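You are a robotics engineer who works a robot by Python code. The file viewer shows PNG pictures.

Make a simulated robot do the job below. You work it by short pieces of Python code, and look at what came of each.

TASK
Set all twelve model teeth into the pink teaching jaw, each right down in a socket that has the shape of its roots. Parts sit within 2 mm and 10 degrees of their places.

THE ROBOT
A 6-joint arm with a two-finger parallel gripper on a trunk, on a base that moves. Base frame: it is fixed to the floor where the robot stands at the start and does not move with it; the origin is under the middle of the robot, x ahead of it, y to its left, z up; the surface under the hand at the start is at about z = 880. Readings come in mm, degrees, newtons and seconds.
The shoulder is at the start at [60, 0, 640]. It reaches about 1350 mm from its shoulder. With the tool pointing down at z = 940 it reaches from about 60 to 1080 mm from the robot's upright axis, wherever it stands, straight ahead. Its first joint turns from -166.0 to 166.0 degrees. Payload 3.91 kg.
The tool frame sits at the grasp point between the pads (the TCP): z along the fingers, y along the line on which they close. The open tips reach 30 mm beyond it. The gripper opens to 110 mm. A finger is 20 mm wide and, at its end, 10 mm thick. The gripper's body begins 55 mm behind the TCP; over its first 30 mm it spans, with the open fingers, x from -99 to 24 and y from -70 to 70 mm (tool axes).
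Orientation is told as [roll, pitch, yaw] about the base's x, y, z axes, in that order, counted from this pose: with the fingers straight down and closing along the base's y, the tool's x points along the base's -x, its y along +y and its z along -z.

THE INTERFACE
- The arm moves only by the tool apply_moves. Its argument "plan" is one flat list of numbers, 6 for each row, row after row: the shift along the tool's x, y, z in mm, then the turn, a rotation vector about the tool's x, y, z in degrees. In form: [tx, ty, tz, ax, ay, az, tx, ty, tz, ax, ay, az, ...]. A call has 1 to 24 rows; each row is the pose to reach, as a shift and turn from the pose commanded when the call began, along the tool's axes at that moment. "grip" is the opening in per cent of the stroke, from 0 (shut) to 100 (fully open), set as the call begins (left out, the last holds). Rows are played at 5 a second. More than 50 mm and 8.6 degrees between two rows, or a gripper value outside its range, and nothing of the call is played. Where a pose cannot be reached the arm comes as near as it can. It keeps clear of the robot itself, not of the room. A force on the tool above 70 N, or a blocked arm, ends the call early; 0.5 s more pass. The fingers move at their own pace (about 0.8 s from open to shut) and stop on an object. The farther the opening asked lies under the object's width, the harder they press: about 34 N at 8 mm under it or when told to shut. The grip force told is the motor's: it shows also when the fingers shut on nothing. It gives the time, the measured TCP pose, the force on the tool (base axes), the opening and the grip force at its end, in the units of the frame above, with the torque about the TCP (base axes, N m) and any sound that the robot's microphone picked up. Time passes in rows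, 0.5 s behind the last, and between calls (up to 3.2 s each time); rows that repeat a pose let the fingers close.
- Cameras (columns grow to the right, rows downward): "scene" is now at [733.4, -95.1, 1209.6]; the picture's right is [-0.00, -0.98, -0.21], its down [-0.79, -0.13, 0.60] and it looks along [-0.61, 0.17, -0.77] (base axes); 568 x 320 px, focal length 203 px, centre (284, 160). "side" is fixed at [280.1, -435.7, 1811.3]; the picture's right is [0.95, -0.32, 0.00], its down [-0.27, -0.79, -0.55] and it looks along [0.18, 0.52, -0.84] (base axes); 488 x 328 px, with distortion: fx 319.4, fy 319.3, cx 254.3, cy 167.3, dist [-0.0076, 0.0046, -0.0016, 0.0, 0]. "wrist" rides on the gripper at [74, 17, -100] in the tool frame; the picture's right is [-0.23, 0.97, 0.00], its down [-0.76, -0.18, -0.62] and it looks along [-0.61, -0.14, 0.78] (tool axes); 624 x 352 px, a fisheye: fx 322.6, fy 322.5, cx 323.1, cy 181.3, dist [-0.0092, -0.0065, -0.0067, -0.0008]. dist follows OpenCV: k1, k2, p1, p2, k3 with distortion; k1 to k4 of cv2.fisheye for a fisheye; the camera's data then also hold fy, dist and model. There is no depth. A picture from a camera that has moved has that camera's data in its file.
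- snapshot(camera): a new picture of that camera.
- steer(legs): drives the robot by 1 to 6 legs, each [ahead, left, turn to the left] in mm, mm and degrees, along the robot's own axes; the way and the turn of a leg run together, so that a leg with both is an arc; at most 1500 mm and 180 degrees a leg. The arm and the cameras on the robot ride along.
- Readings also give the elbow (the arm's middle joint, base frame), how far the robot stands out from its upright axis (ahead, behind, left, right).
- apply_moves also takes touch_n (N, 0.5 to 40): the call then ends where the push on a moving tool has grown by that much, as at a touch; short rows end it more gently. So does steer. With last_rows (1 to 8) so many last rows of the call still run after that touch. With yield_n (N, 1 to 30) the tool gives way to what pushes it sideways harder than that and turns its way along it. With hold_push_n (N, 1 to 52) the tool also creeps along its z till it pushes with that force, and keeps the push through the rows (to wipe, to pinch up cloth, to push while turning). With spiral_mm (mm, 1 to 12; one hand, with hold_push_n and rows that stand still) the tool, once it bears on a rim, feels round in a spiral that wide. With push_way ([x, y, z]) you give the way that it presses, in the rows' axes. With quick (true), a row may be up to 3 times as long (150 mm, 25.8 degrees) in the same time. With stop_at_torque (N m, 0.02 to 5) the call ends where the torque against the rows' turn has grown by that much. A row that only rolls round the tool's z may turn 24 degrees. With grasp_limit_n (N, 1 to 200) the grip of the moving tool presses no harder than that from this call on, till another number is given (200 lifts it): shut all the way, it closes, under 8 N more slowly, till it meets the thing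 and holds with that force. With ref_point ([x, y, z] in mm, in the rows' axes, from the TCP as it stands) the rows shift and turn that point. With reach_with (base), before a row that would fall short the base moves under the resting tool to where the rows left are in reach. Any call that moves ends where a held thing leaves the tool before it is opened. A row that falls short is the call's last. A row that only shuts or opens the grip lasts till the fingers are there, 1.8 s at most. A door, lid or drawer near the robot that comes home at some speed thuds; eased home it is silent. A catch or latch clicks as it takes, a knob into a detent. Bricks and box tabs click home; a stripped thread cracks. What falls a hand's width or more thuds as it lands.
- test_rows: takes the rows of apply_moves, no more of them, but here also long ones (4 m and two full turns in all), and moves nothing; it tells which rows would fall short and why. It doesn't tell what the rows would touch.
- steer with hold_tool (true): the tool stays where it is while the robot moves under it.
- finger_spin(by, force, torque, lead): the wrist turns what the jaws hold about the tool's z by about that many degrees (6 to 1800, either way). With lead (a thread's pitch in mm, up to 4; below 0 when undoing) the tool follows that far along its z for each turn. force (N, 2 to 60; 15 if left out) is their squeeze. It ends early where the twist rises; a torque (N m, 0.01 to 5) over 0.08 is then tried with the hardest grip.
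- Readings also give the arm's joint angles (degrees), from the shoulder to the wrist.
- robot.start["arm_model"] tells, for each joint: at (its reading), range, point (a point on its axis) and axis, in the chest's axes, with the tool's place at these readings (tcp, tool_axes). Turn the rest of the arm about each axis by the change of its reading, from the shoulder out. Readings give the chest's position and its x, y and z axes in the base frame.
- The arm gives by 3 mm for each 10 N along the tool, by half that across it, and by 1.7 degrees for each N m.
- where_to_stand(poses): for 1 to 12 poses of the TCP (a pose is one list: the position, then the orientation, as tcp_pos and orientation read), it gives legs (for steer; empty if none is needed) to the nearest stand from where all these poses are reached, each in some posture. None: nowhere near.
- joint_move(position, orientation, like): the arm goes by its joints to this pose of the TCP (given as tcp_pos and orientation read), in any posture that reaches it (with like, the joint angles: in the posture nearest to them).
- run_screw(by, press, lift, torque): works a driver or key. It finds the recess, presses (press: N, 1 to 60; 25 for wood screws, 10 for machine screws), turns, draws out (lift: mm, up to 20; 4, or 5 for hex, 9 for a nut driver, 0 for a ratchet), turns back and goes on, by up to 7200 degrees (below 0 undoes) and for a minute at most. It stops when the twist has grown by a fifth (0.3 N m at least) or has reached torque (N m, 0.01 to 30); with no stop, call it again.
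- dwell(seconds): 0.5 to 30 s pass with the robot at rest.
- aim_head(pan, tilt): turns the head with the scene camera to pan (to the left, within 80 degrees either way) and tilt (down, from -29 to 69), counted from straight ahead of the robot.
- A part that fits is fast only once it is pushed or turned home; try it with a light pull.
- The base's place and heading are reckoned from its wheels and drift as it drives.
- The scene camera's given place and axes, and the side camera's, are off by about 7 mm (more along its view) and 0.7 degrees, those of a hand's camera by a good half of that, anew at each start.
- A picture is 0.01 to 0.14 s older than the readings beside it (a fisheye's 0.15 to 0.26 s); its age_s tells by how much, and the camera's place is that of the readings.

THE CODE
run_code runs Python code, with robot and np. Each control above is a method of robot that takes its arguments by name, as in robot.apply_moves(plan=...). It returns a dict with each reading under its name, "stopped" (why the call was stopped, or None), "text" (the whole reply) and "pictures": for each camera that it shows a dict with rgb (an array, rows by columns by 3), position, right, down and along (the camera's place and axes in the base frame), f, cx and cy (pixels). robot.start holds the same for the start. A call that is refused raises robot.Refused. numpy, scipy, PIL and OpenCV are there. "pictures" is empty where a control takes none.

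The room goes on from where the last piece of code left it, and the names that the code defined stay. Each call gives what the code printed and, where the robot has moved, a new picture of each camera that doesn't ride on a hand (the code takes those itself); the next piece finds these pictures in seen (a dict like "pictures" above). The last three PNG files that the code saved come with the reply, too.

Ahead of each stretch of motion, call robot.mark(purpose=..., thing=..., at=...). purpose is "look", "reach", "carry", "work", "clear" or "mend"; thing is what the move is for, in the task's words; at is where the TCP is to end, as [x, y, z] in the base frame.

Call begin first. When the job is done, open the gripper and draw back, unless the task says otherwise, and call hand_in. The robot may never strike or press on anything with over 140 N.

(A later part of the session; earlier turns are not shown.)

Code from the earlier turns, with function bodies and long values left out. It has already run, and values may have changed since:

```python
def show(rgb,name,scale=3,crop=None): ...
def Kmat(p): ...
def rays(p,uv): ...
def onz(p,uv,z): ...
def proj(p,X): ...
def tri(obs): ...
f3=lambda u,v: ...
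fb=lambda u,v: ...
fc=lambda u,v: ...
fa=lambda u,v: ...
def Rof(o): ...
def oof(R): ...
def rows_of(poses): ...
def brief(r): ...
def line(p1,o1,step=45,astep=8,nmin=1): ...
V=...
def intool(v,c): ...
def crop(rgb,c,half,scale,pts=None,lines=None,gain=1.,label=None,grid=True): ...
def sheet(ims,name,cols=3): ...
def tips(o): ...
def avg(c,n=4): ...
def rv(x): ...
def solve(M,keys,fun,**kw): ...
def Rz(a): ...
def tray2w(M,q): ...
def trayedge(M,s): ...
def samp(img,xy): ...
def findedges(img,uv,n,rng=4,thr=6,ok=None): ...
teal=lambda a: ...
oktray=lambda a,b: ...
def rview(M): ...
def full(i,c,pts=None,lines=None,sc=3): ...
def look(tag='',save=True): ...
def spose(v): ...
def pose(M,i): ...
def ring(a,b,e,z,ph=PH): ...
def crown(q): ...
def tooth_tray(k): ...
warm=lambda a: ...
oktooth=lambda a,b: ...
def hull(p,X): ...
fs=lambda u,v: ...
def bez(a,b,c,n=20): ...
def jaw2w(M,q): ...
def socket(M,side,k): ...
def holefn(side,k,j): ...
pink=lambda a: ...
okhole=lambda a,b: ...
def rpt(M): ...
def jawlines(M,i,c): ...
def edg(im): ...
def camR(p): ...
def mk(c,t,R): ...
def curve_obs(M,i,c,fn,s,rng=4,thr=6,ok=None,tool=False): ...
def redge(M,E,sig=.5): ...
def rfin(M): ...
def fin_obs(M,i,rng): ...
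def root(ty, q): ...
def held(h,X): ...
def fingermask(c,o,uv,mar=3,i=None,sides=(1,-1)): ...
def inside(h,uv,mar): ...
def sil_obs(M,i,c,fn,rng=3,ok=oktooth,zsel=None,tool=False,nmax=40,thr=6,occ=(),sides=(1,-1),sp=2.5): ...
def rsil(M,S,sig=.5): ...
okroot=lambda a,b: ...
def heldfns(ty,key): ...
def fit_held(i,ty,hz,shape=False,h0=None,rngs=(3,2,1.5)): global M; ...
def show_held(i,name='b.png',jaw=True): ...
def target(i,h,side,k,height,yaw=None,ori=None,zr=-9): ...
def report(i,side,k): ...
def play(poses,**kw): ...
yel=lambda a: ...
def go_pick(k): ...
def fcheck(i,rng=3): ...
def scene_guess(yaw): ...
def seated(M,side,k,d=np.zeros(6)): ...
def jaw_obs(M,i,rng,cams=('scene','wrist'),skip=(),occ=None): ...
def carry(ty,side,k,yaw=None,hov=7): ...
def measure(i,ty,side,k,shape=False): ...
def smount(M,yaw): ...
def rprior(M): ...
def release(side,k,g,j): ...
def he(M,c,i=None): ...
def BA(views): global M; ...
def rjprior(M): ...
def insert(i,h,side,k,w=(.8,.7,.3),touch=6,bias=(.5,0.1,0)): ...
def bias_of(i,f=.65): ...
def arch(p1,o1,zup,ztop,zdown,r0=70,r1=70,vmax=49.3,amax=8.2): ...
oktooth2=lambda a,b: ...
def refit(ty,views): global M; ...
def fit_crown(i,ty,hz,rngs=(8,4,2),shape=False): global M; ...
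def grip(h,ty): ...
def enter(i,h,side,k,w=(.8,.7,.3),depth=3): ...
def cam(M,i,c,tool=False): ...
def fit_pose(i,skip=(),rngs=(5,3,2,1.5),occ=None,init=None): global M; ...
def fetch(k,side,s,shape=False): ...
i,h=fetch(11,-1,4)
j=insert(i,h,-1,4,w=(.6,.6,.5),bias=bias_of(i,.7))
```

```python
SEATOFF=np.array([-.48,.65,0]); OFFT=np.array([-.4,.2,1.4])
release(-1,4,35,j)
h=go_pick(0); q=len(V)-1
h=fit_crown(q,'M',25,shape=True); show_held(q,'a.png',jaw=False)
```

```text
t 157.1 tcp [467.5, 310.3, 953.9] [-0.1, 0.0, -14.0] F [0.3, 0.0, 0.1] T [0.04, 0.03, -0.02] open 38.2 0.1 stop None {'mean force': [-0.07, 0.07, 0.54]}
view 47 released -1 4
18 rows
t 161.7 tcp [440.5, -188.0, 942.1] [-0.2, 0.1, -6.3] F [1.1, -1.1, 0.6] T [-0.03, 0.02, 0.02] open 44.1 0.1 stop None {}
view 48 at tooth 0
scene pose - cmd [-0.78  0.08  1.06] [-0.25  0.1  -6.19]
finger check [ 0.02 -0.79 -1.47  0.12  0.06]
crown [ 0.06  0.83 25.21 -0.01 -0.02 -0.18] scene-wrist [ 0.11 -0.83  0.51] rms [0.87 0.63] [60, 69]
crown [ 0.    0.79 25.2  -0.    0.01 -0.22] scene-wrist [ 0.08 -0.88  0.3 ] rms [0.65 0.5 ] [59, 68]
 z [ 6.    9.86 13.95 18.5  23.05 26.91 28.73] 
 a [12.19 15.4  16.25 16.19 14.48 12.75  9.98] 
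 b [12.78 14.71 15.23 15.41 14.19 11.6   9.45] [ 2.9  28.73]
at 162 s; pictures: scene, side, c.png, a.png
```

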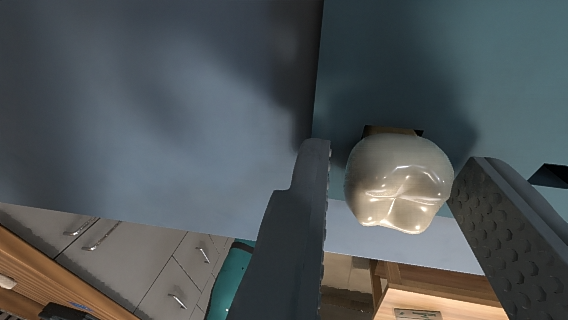

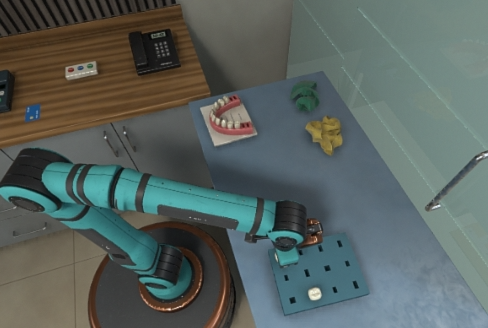

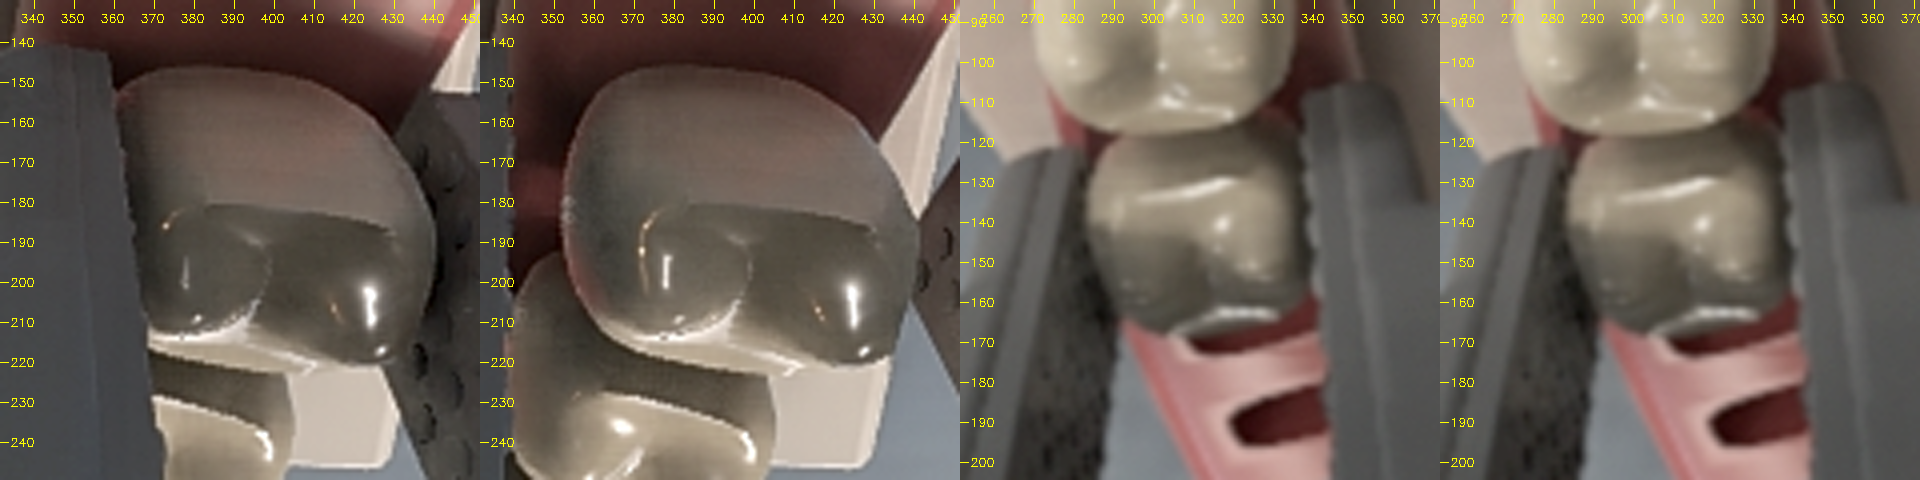

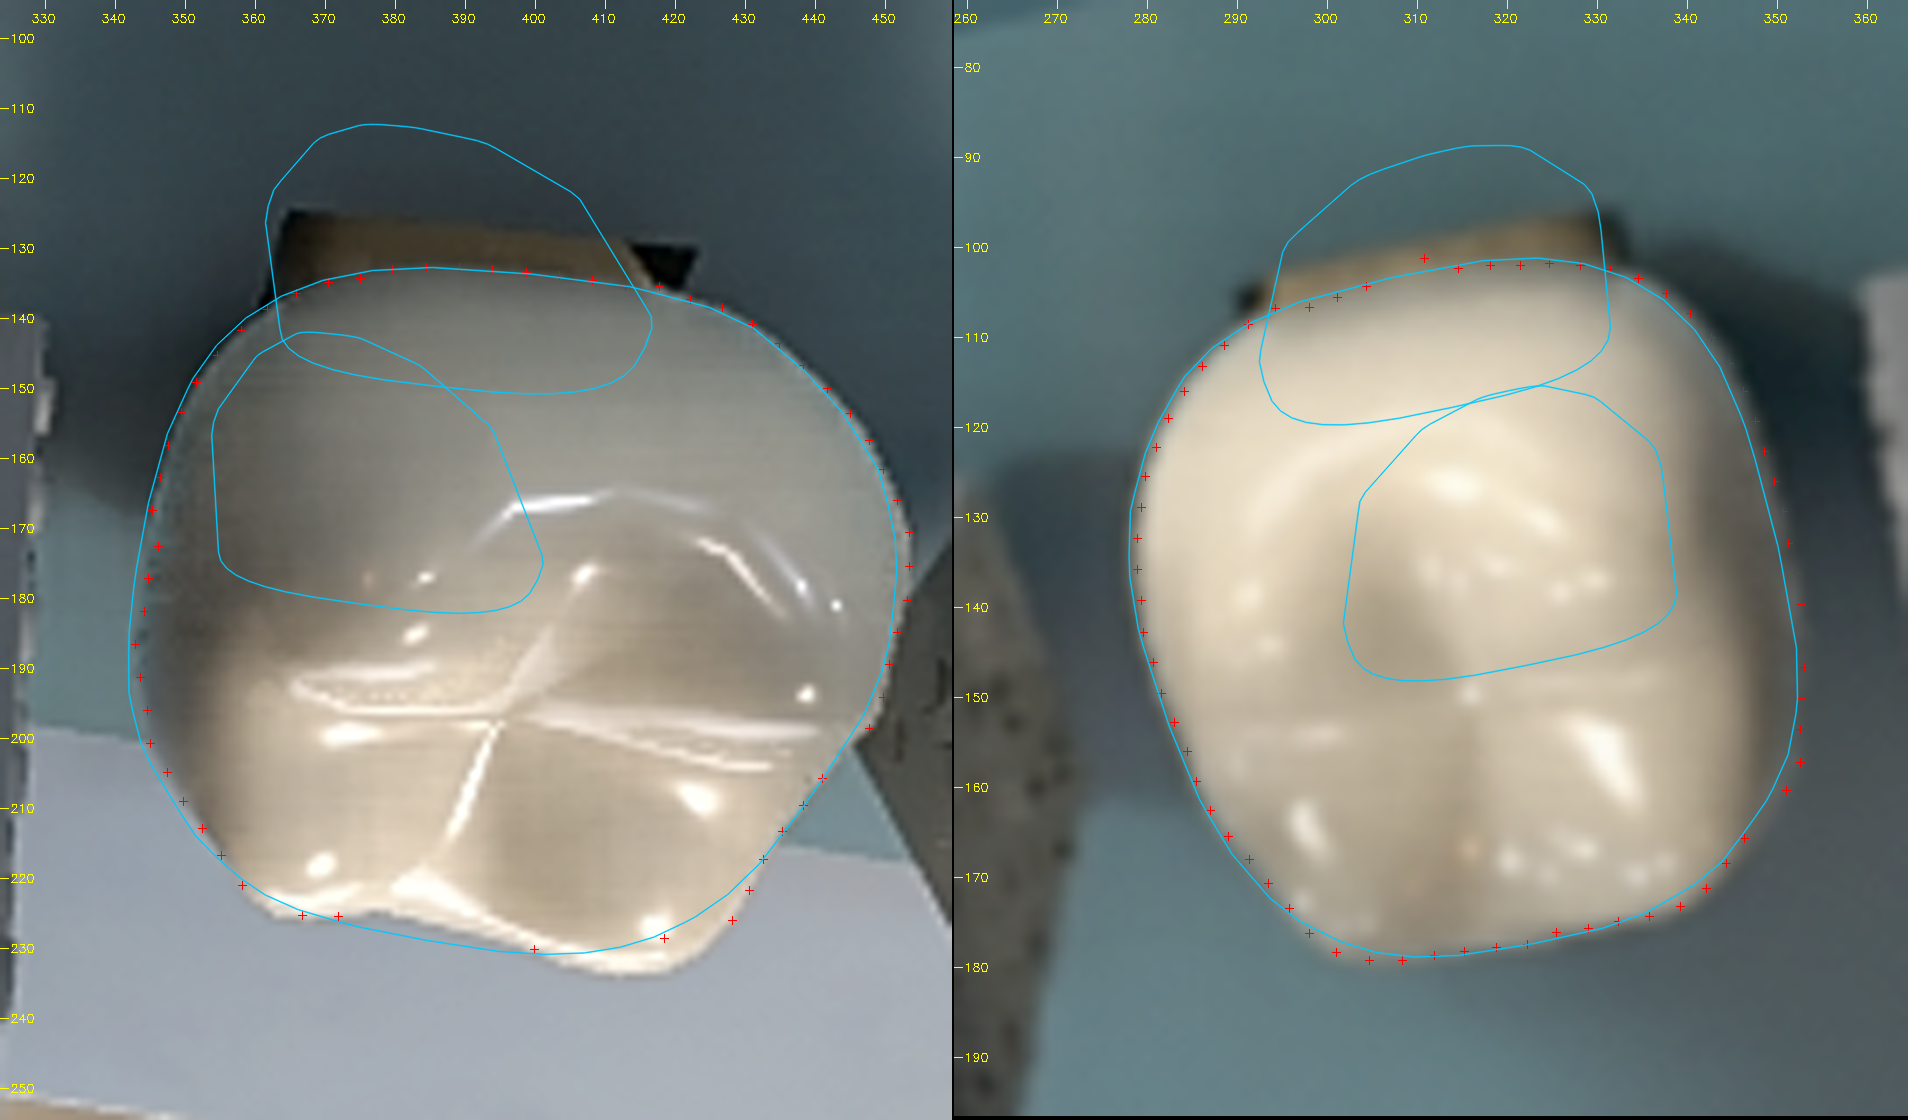

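```python
r=grip(h,'M'); assert 26<r['opening']<33
i=carry('M',1,5,hov=7); h=measure(i,'M',1,5,shape=True); show(V[i]['wrist']['rgb'],'w.png',2)
```

```text
t 163.1 tcp [440.5, -188.0, 942.0] [-0.2, -0.1, -6.4] F [-0.6, -0.4, -0.1] T [-0.02, 0.04, 0.0] open 29.7 19.8 stop None {}
21 rows
t 168.4 tcp [492.7, 454.1, 991.0] [-0.1, 0.2, 9.5] F [0.1, -0.6, -1.0] T [0.01, 0.07, 0.01] open 29.7 20.7 stop None {}
view 49 hover 1 5
pose corr [-0.82 -0.23 -0.76 -0.01  0.   -0.05] sd [0.2  0.15 0.42] cam [-0.03  0.08 -0.  ] wrist lag [0.02 1.29 0.07] {'scene': (22, 0.22), 'wrist': (49, 0.16)}
held [-0.33 -0.01 25.57 -0.34 -0.11 -1.4 ] sd [0.09 0.07 0.12 0.4  0.21 0.53] tip [-0.39  0.2  60.23] n [28, 44, 32, 27] rms [0.63 0.31 0.49 0.27]
root [ 3.94 10.19  3.52  8.86  2.62  6.53  0.98  2.64  8.48 20.67  3.08  8.22]
tip [-0.04  0.76  8.44] shoulder [-0.03  0.71 20.11] zero [-0.02  0.66 29.11] top [ 0.    0.52 59.11] tooth rot [0.27 0.04 1.11] act-cmd [-1.04  1.18  1.38]
at 168 s; pictures: scene, side, b.png, w.png
```

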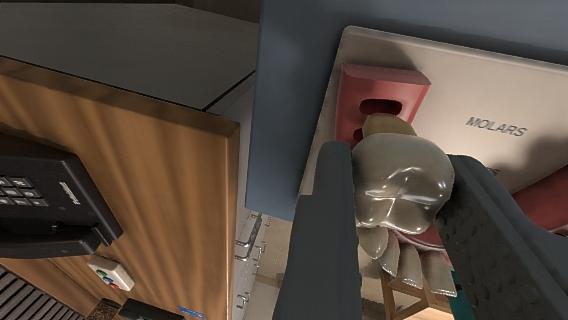

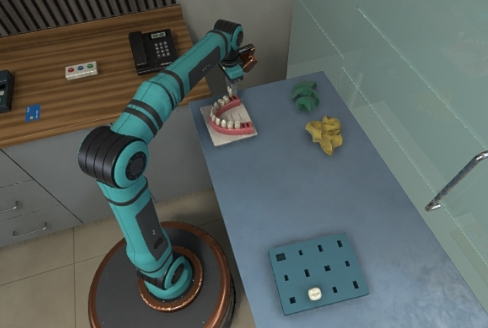

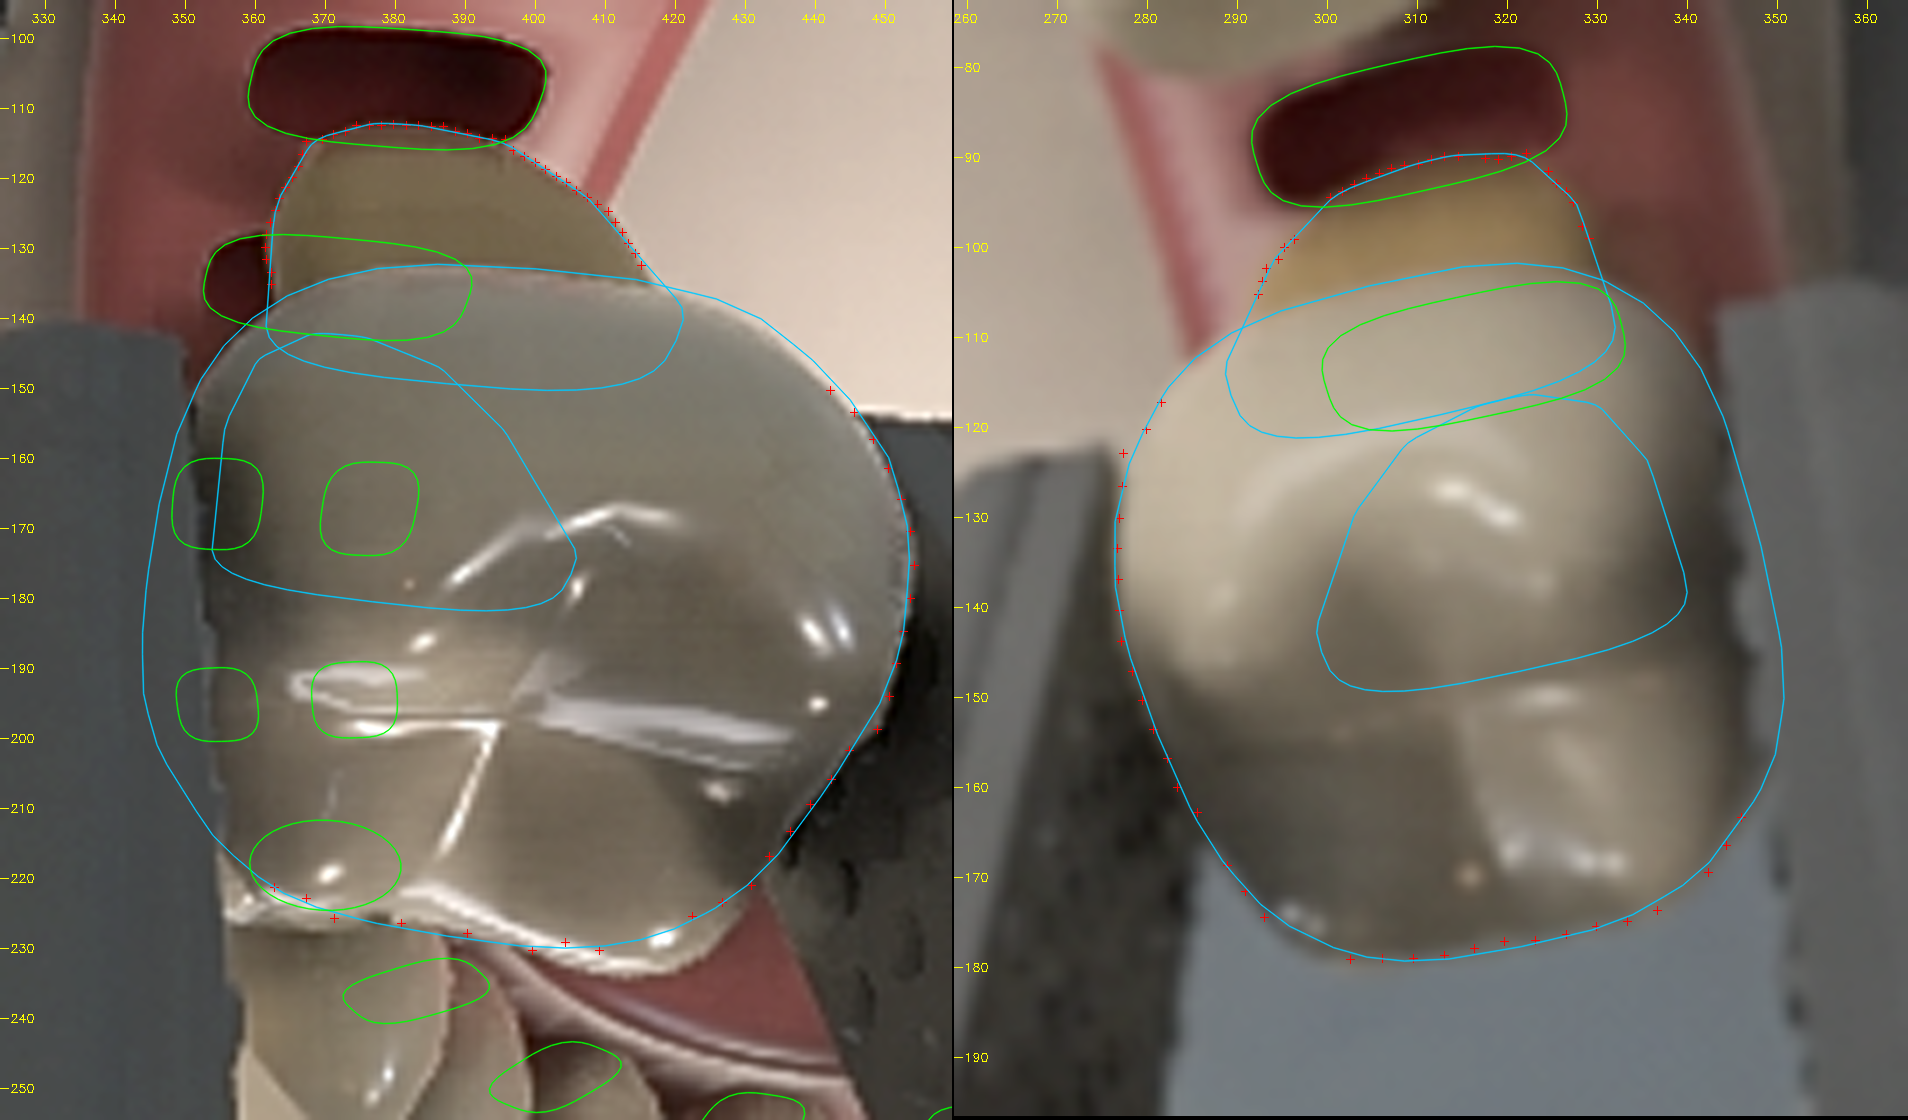

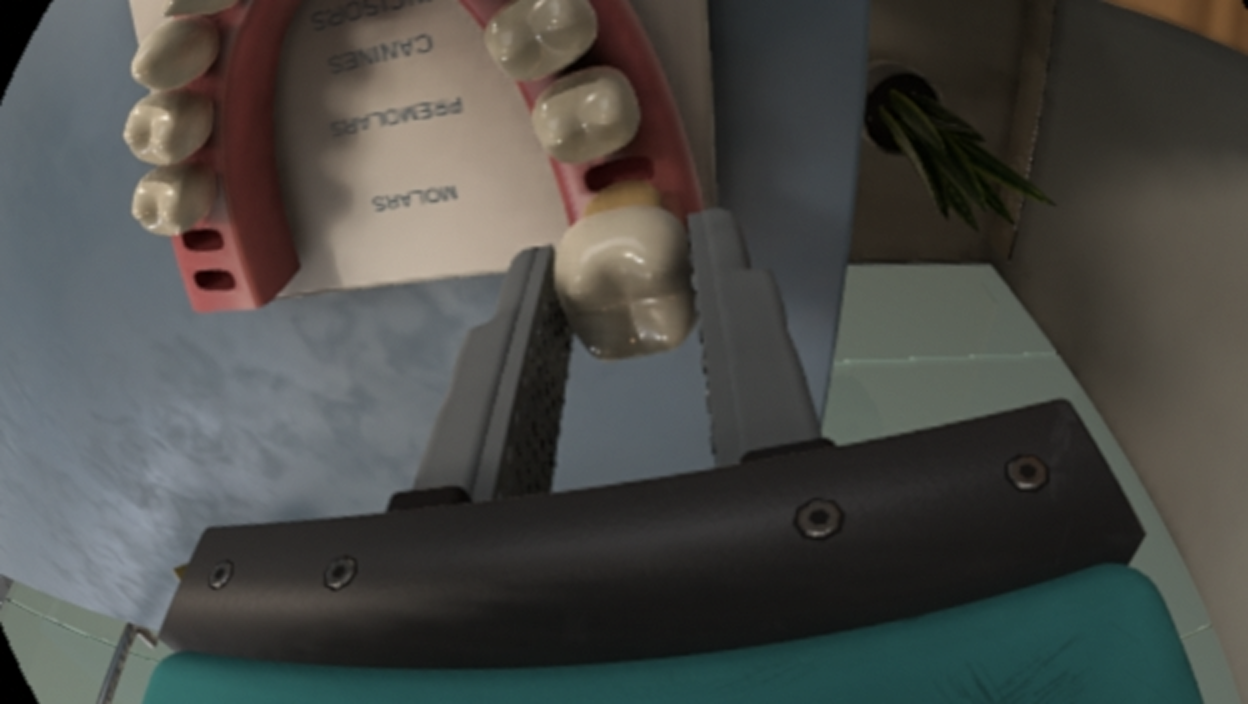

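```python
SEATOFF=np.array([-.6,.75,0])
j=insert(i,h,1,5,w=(.5,.5,.3),bias=bias_of(i,.75))
```

```text
to [493.98 451.65 952.79] [-0.13 -0.02  9.52] from [494.2 451.9 988.9]
t 171.3 tcp [493.2, 452.7, 954.1] [0.0, 0.2, 9.6] F [-0.6, 1.5, 1.7] T [0.02, 0.02, 0.01] open 29.7 20.4 stop stopped in row 12: the force on the tool changed by as much as was asked; the commanded pose now lies on the row's line, as far along as the tool got {}
view 50 seat 1 5
pose corr [-0.74  0.1   0.01 -0.01  0.   -0.01] sd [0.44 0.65 0.6 ] cam [-0.04  0.08 -0.03] wrist lag [-0.01  0.    0.  ] {'scene': (0, 0.0), 'wrist': (36, 0.11)}
tip [ -0.17  -0.28 -27.78] shoulder [ -0.16  -0.34 -16.11] zero [-0.15 -0.39 -7.11] top [-0.11 -0.55 22.89] tooth rot [0.3  0.06 1.17] act-cmd [-0.75  0.35  0.45]
at 171 s; pictures: scene, side, b.png
```

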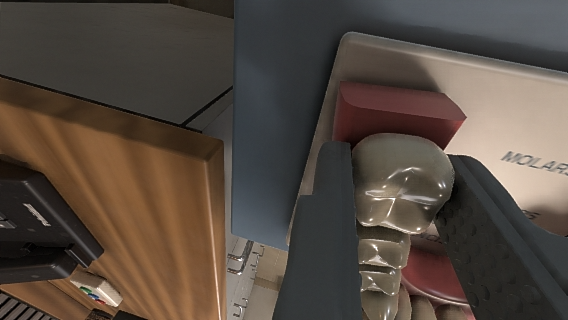

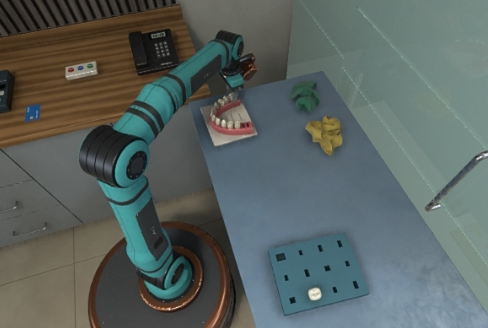

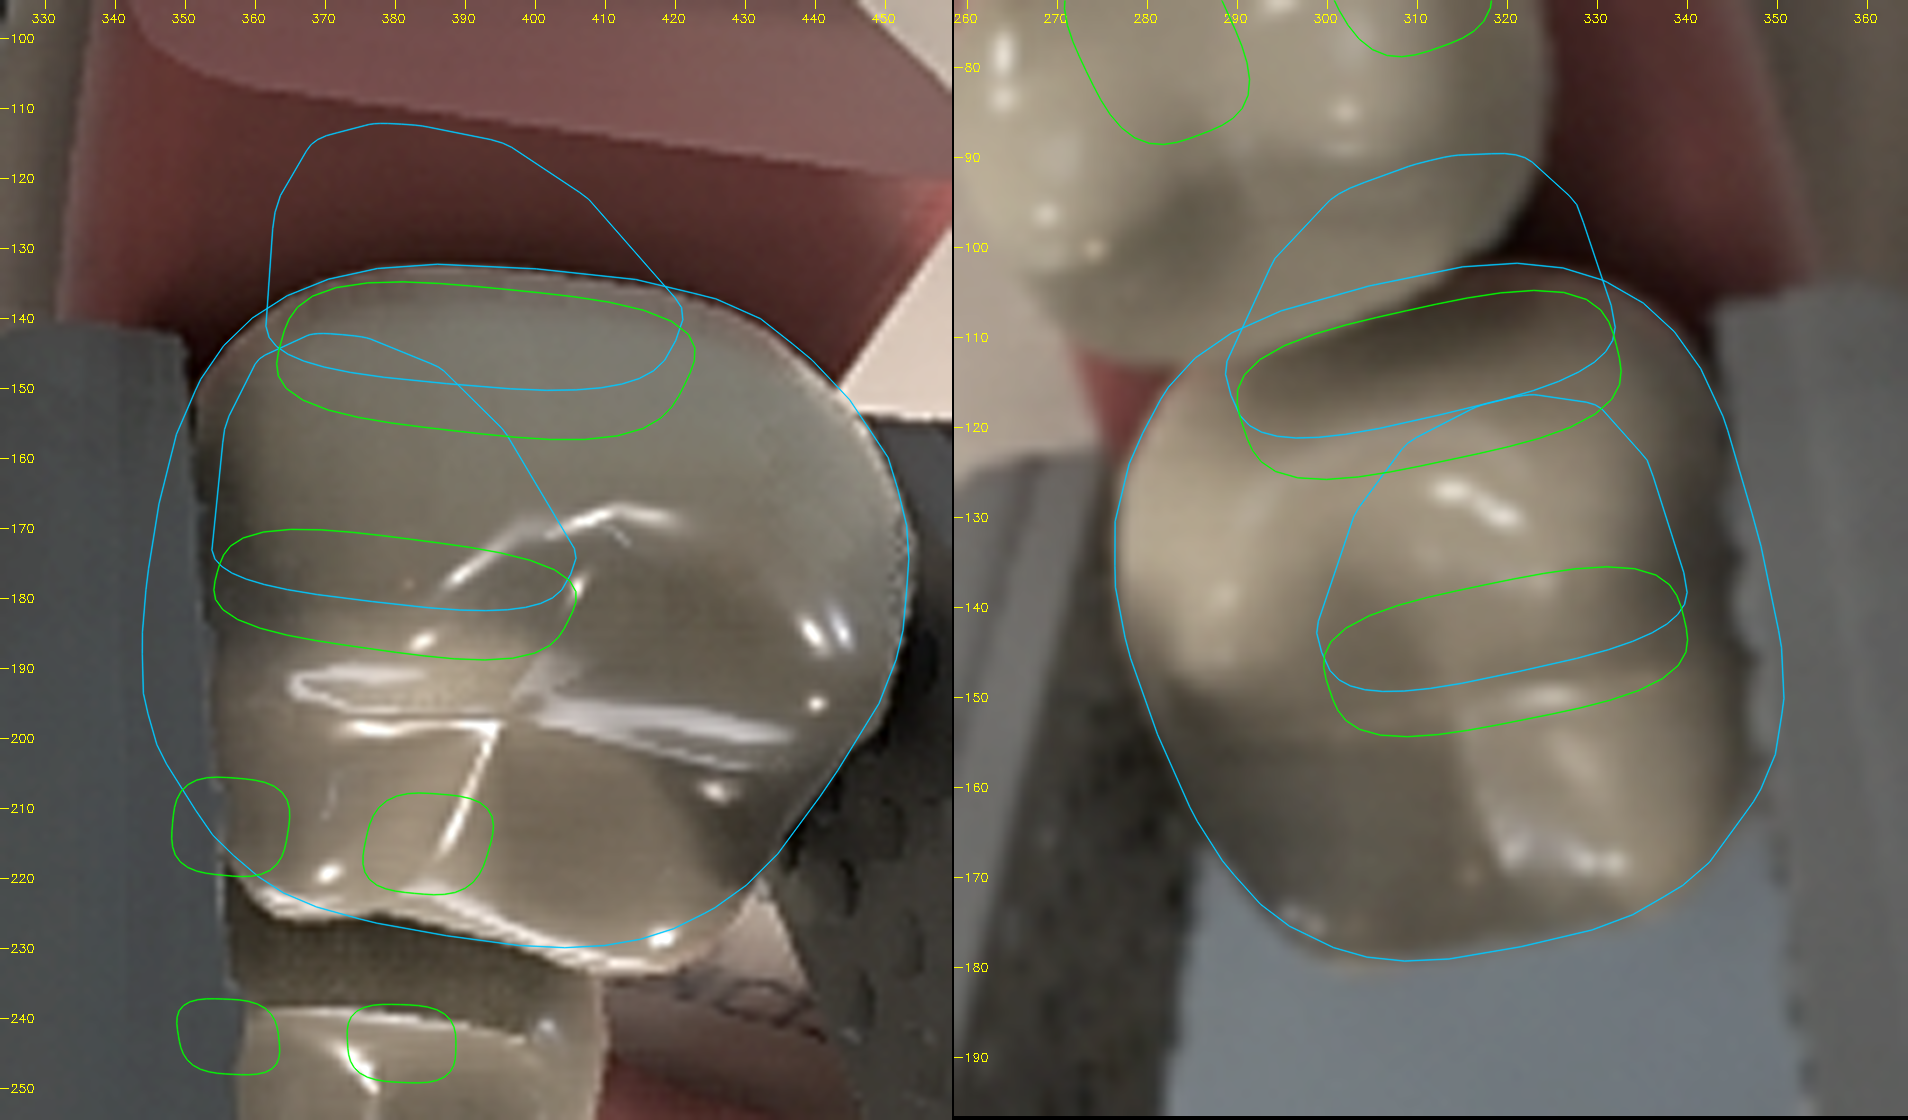

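```python
release(1,5,40,j)
i,h=fetch(9,-1,5)
```

```text
t 171.9 tcp [492.4, 451.9, 952.7] [-0.1, 0.3, 9.6] F [0.8, -0.3, 0.5] T [0.01, 0.0, 0.0] open 44.6 0.0 stop None {'mean force': [-0.15, 0.44, 0.98]}
view 51 released 1 5
24 rows
t 178.0 tcp [487.6, -311.1, 941.9] [-0.1, -0.2, -6.1] F [0.2, -0.1, 0.0] T [0.01, -0.03, -0.02] open 44.6 0.1 stop None {}
view 52 at tooth 9
scene pose - cmd [-0.26  1.72  0.05] [-0.08 -0.09 -5.97]
finger check [-0.16 -0.43 -2.07  0.46  0.16]
crown [ 0.79 -0.93 24.46 -0.   -0.01  0.29] scene-wrist [ 0.07 -1.44  0.47] rms [0.6  0.42] [56, 63]
t 179.1 tcp [487.8, -312.7, 942.1] [0.0, 0.2, -6.0] F [0.0, -0.4, -0.3] T [0.0, 0.02, 0.01] open 29.5 20.0 stop None {}
21 rows
t 184.3 tcp [495.7, 306.1, 986.2] [0.0, 0.2, -6.9] F [0.4, 0.1, -0.4] T [-0.01, -0.01, -0.01] open 29.5 20.0 stop None {}
view 53 hover -1 5
pose corr [-0.57  0.59 -0.44  0.01  0.   -0.01] sd [0.28 0.2  0.61] cam [-0.02 -0.01 -0.01] wrist lag [0.67 0.77 0.02] {'scene': (15, 0.23), 'wrist': (11, 0.13)}
held [ 0.6  -0.1  24.35 -0.39  0.21 -0.41] sd [0.1  0.07 0.09 0.23 0.23 0.53] tip [ 0.72  0.14 59.02] n [26, 41, 31, 28] rms [0.67 0.38 0.47 0.47]
tip [-1.23  2.09  5.29] shoulder [-1.15  2.01 16.96] zero [-1.08  1.95 25.96] top [-0.88  1.75 55.96] tooth rot [0.38 0.4  0.63] act-cmd [-0.72  2.58 -1.06]
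at 184 s; pictures: scene, side, c.png, b.png, a.png
```

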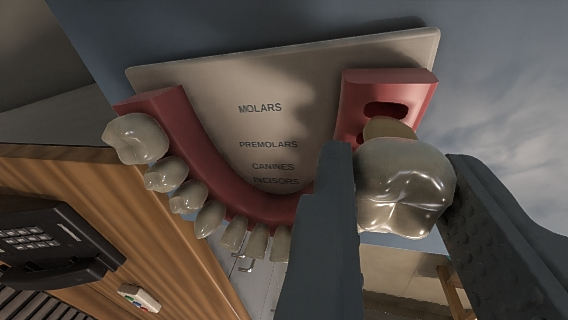

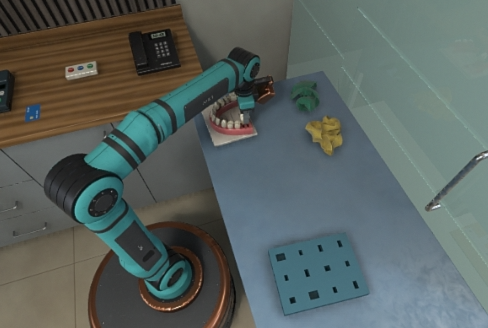

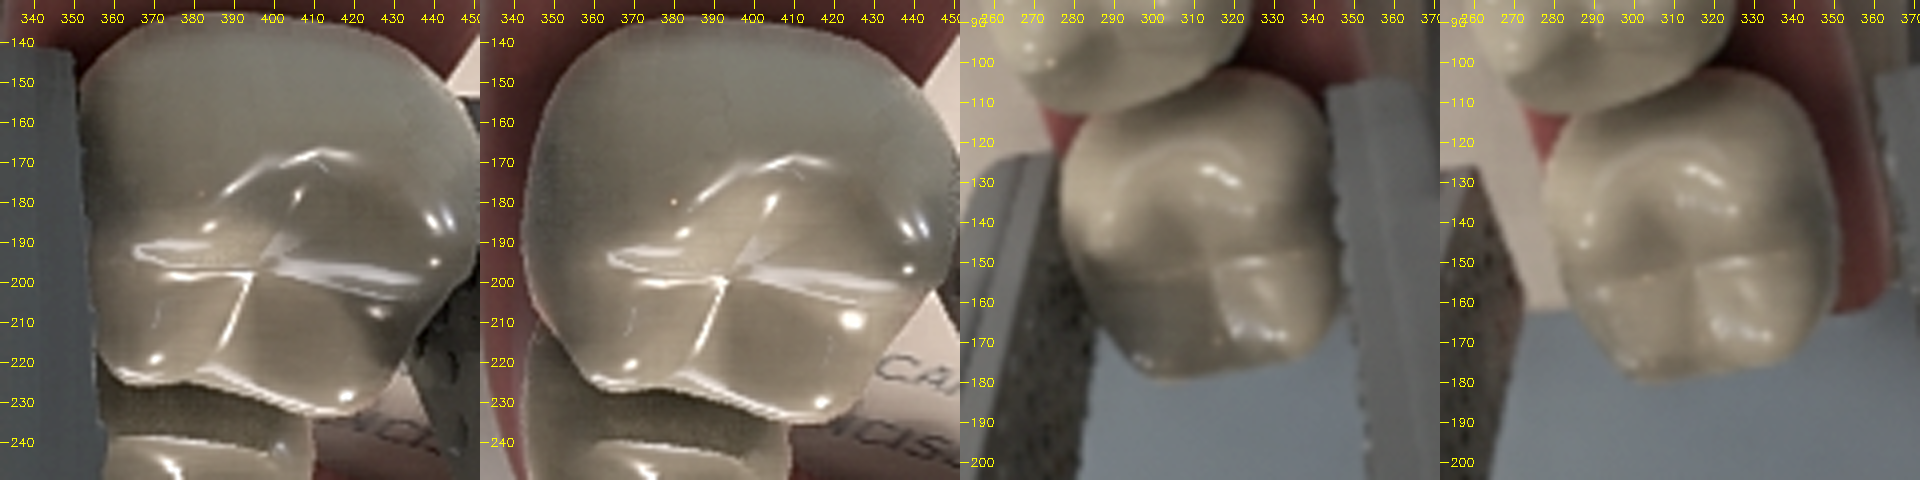

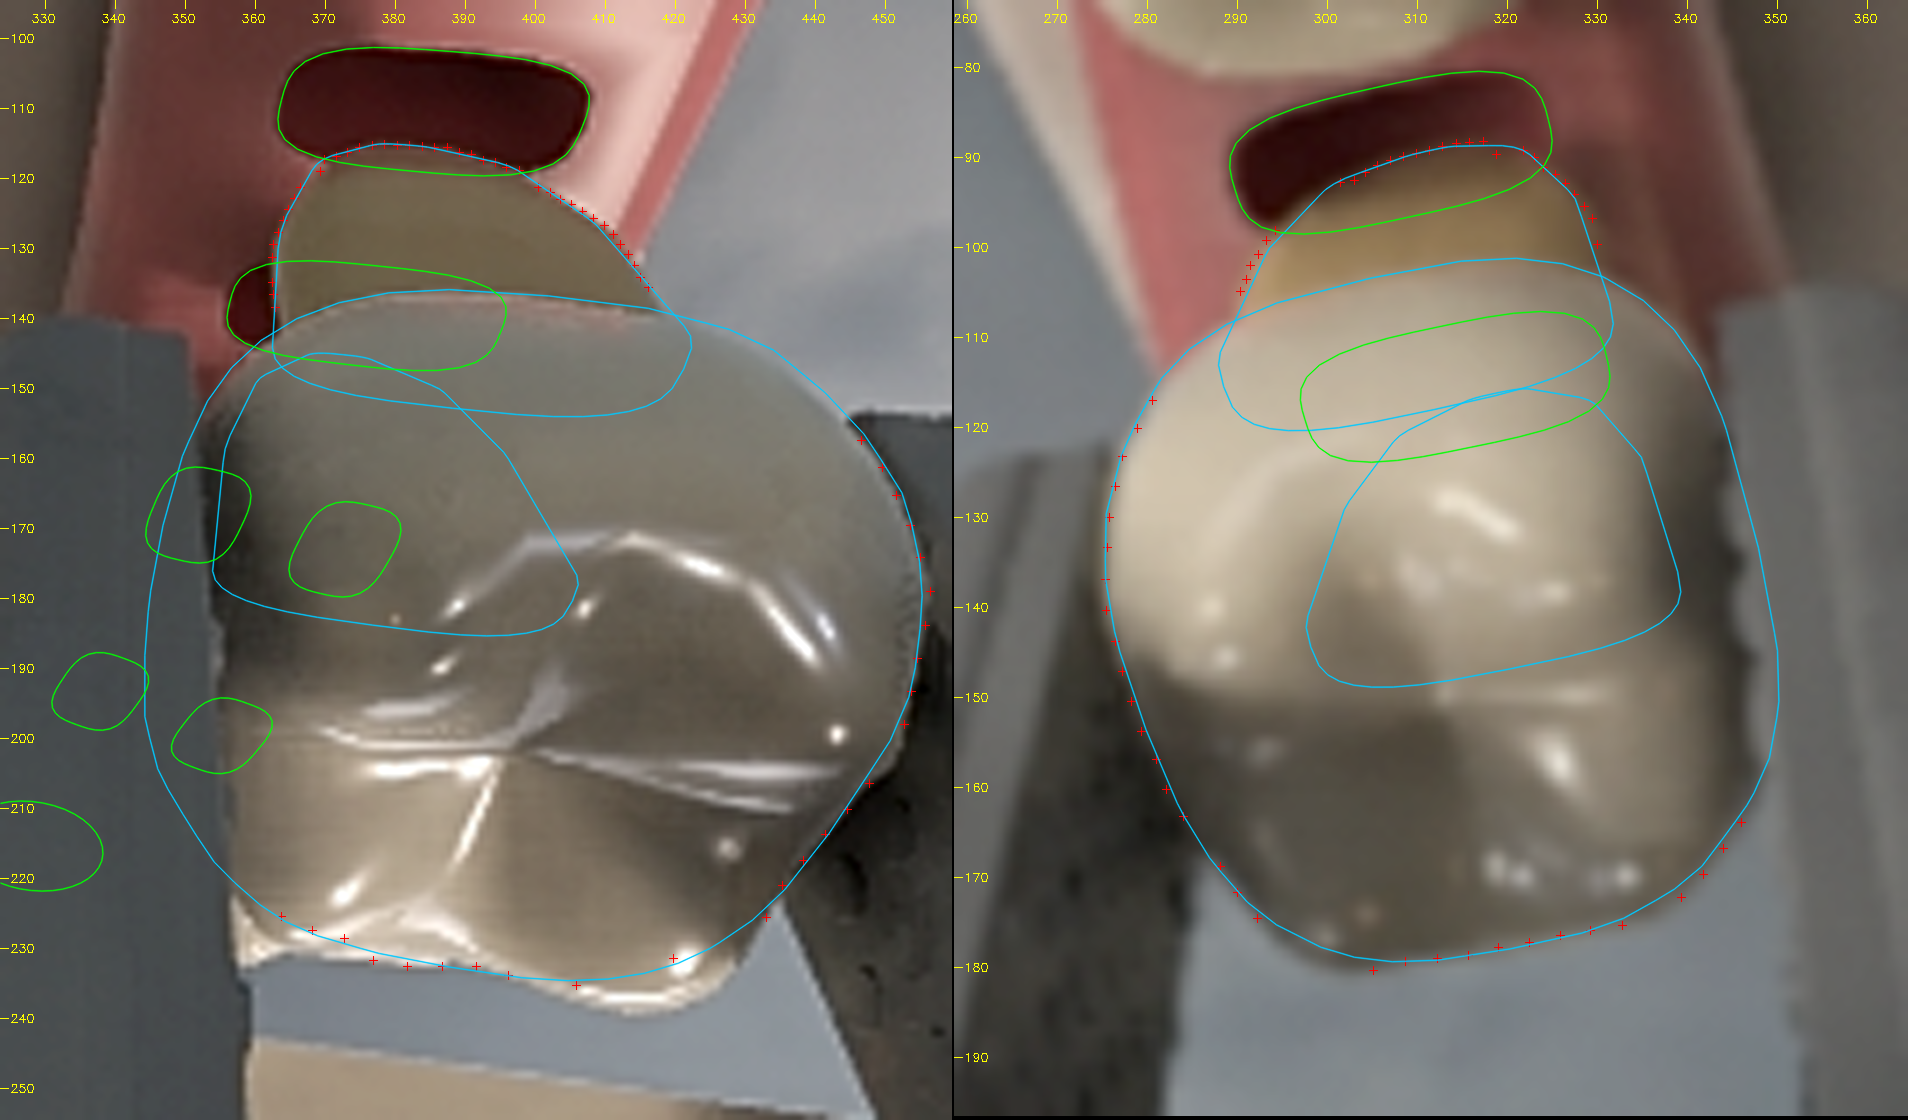

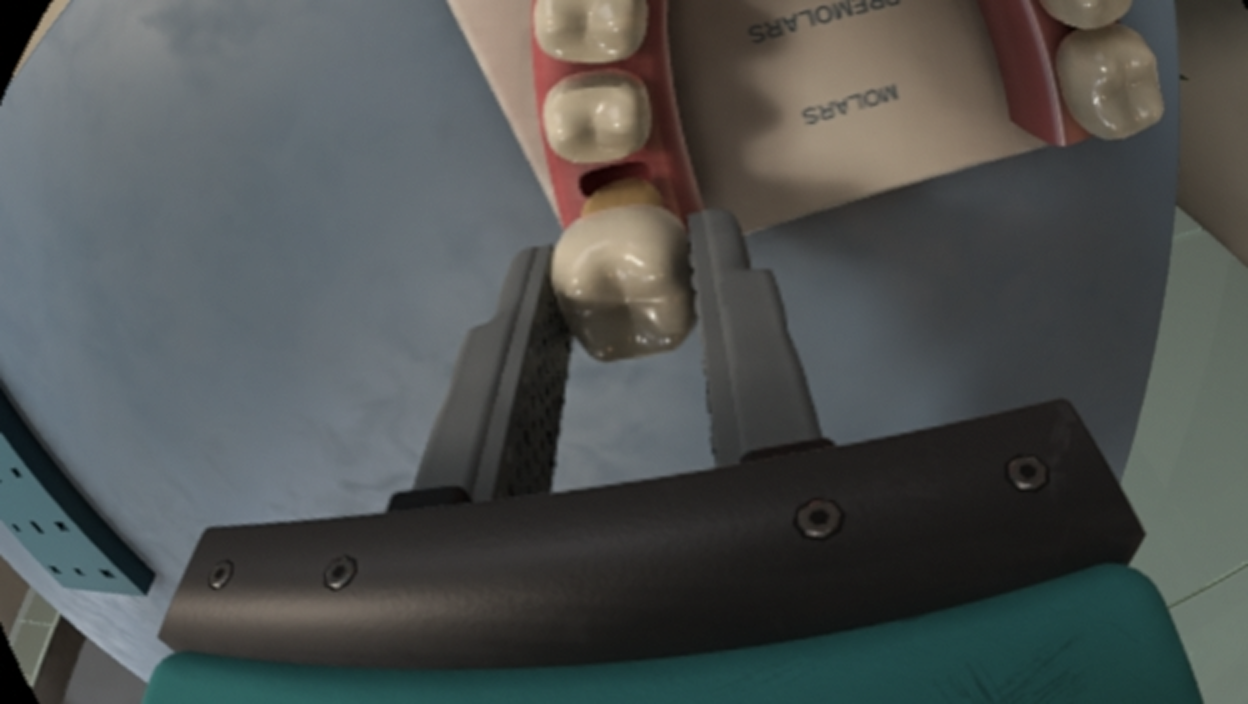

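```python
i2=enter(i,h,-1,5,w=(.5,.5,.3),depth=1.5)
```

```text
t 185.4 tcp [496.1, 305.4, 981.2] [-0.1, -0.2, -7.4] F [-0.6, -0.6, -0.3] T [-0.01, 0.02, 0.01] open 29.5 20.3 stop None {}
view 54 mouth -1 5
pose corr [-0.34  0.69  0.41  0.01  0.   -0.  ] sd [0.17 0.15 0.35] cam [ 0.01  0.   -0.02] wrist lag [ 0.1  -0.04  0.03] {'scene': (13, 0.39), 'wrist': (9, 0.19)}
tip [-0.29  0.48 -0.27] shoulder [-0.3   0.42 11.4 ] zero [-0.3   0.37 20.4 ] top [-0.33  0.2  50.4 ] tooth rot [ 0.31 -0.05  0.14] act-cmd [-1.1   1.76  0.17]
at 185 s; pictures: scene, side, b.png
```

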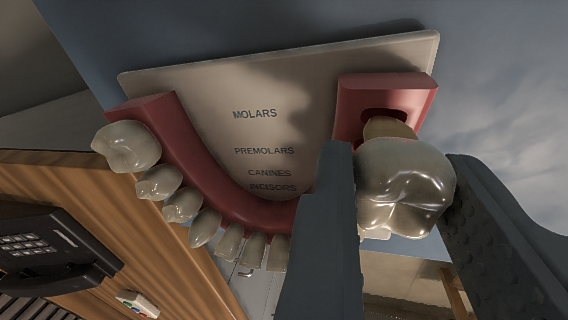

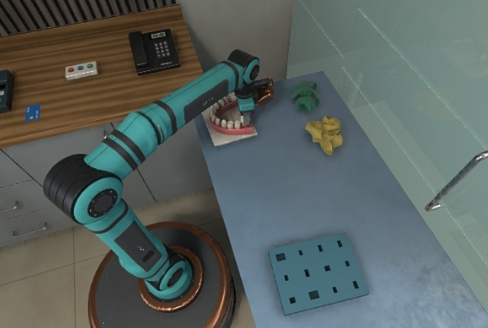

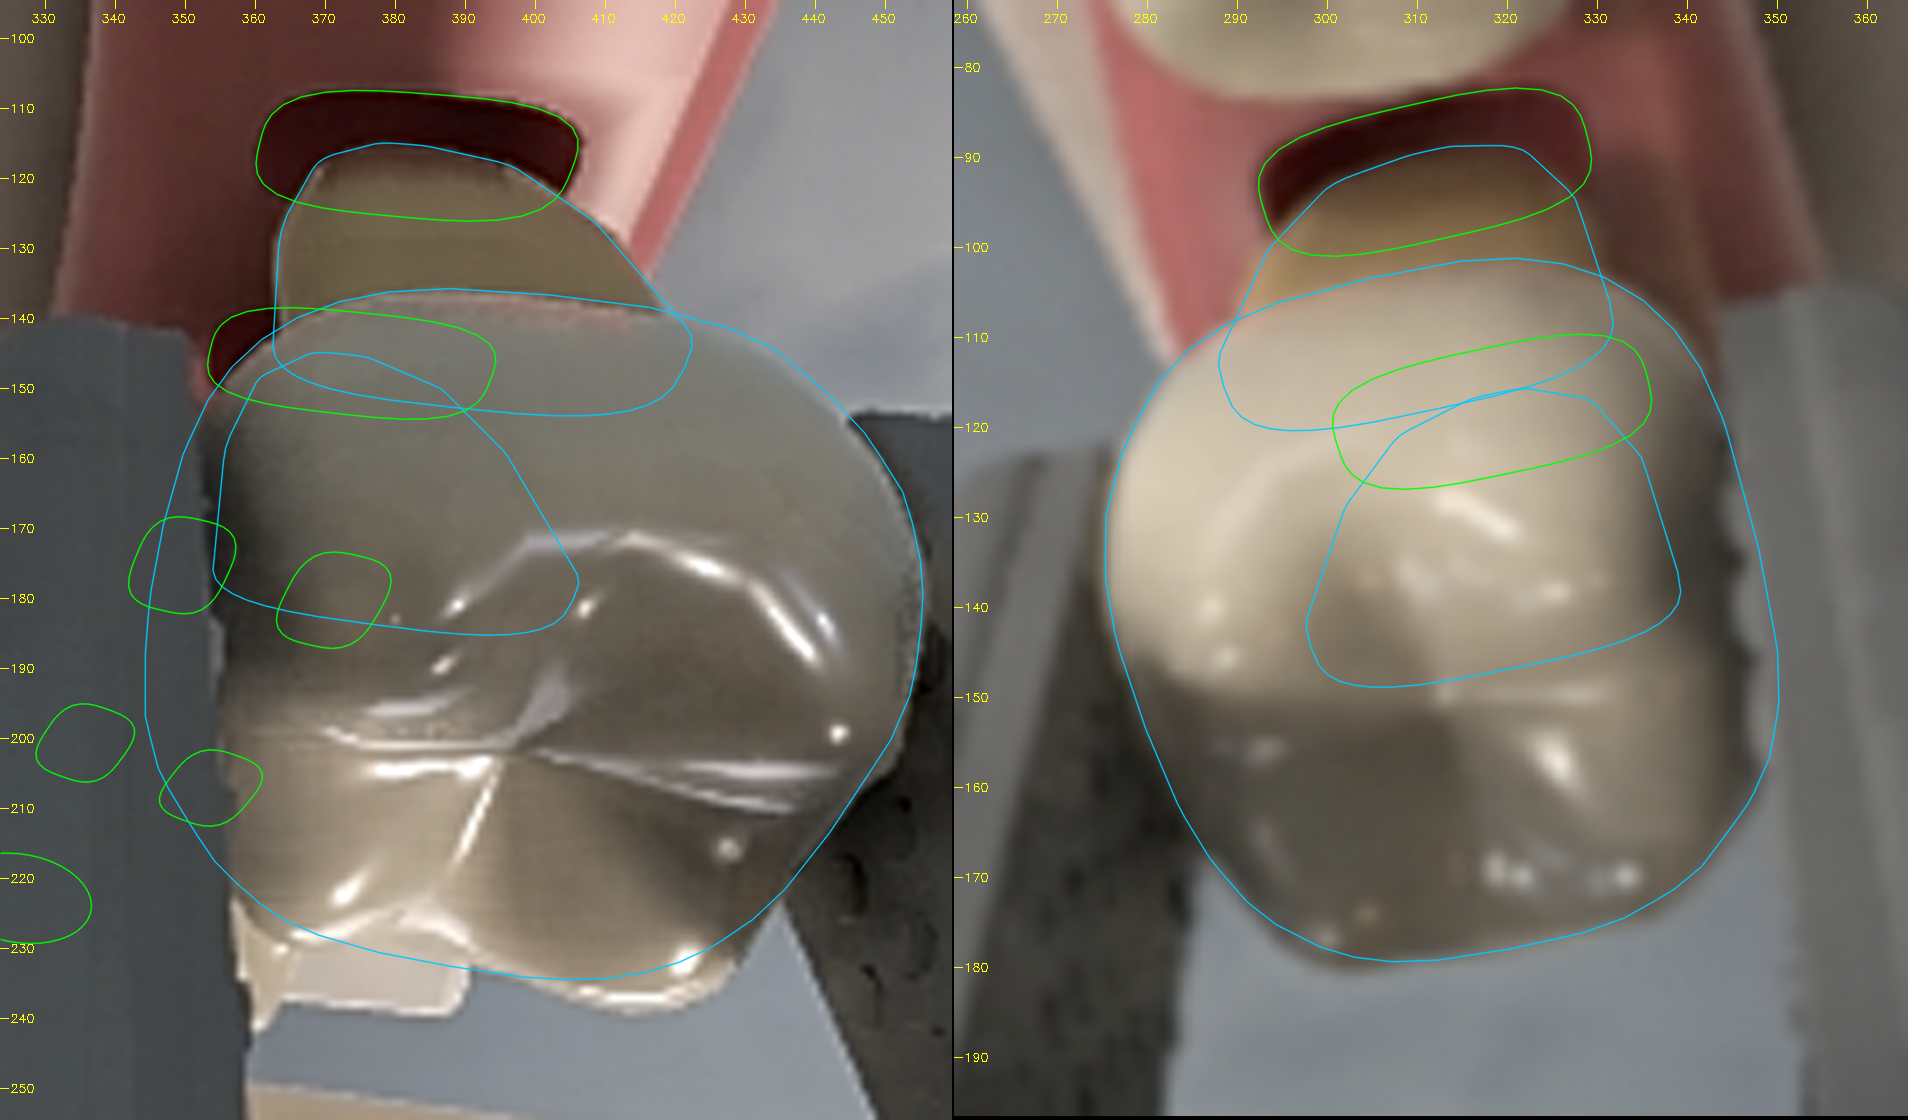

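```python
j=insert(i2,h,-1,5,w=(0,0,0),bias=bias_of(i2,.3))
```

```text
to [498.51 303.39 952.77] [-0.19 -0.2  -7.29] from [498.41 303.52 980.17]
t 188.3 tcp [496.6, 304.8, 952.0] [0.0, -0.3, -7.4] F [0.2, 0.1, 1.6] T [0.01, 0.0, 0.01] open 29.5 20.3 stop stopped in row 12: the force on the tool changed by as much as was asked; the commanded pose now lies on the row's line, as far along as the tool got {}
view 55 seat -1 5
pose corr [-0. -0.  0.  0.  0. -0.] sd [1. 1. 1.] cam [-0.    0.03 -0.02] wrist lag [0. 0. 0.] {'scene': (0, 0.0), 'wrist': (0, 0.0)}
tip [  0.99  -0.88 -28.02] shoulder [  0.97  -0.96 -16.35] zero [ 0.96 -1.01 -7.35] top [ 0.92 -1.19 22.65] tooth rot [ 0.35 -0.08  0.14] act-cmd [-0.14  0.35  1.1 ]
at 188 s; pictures: scene, side, b.png
```

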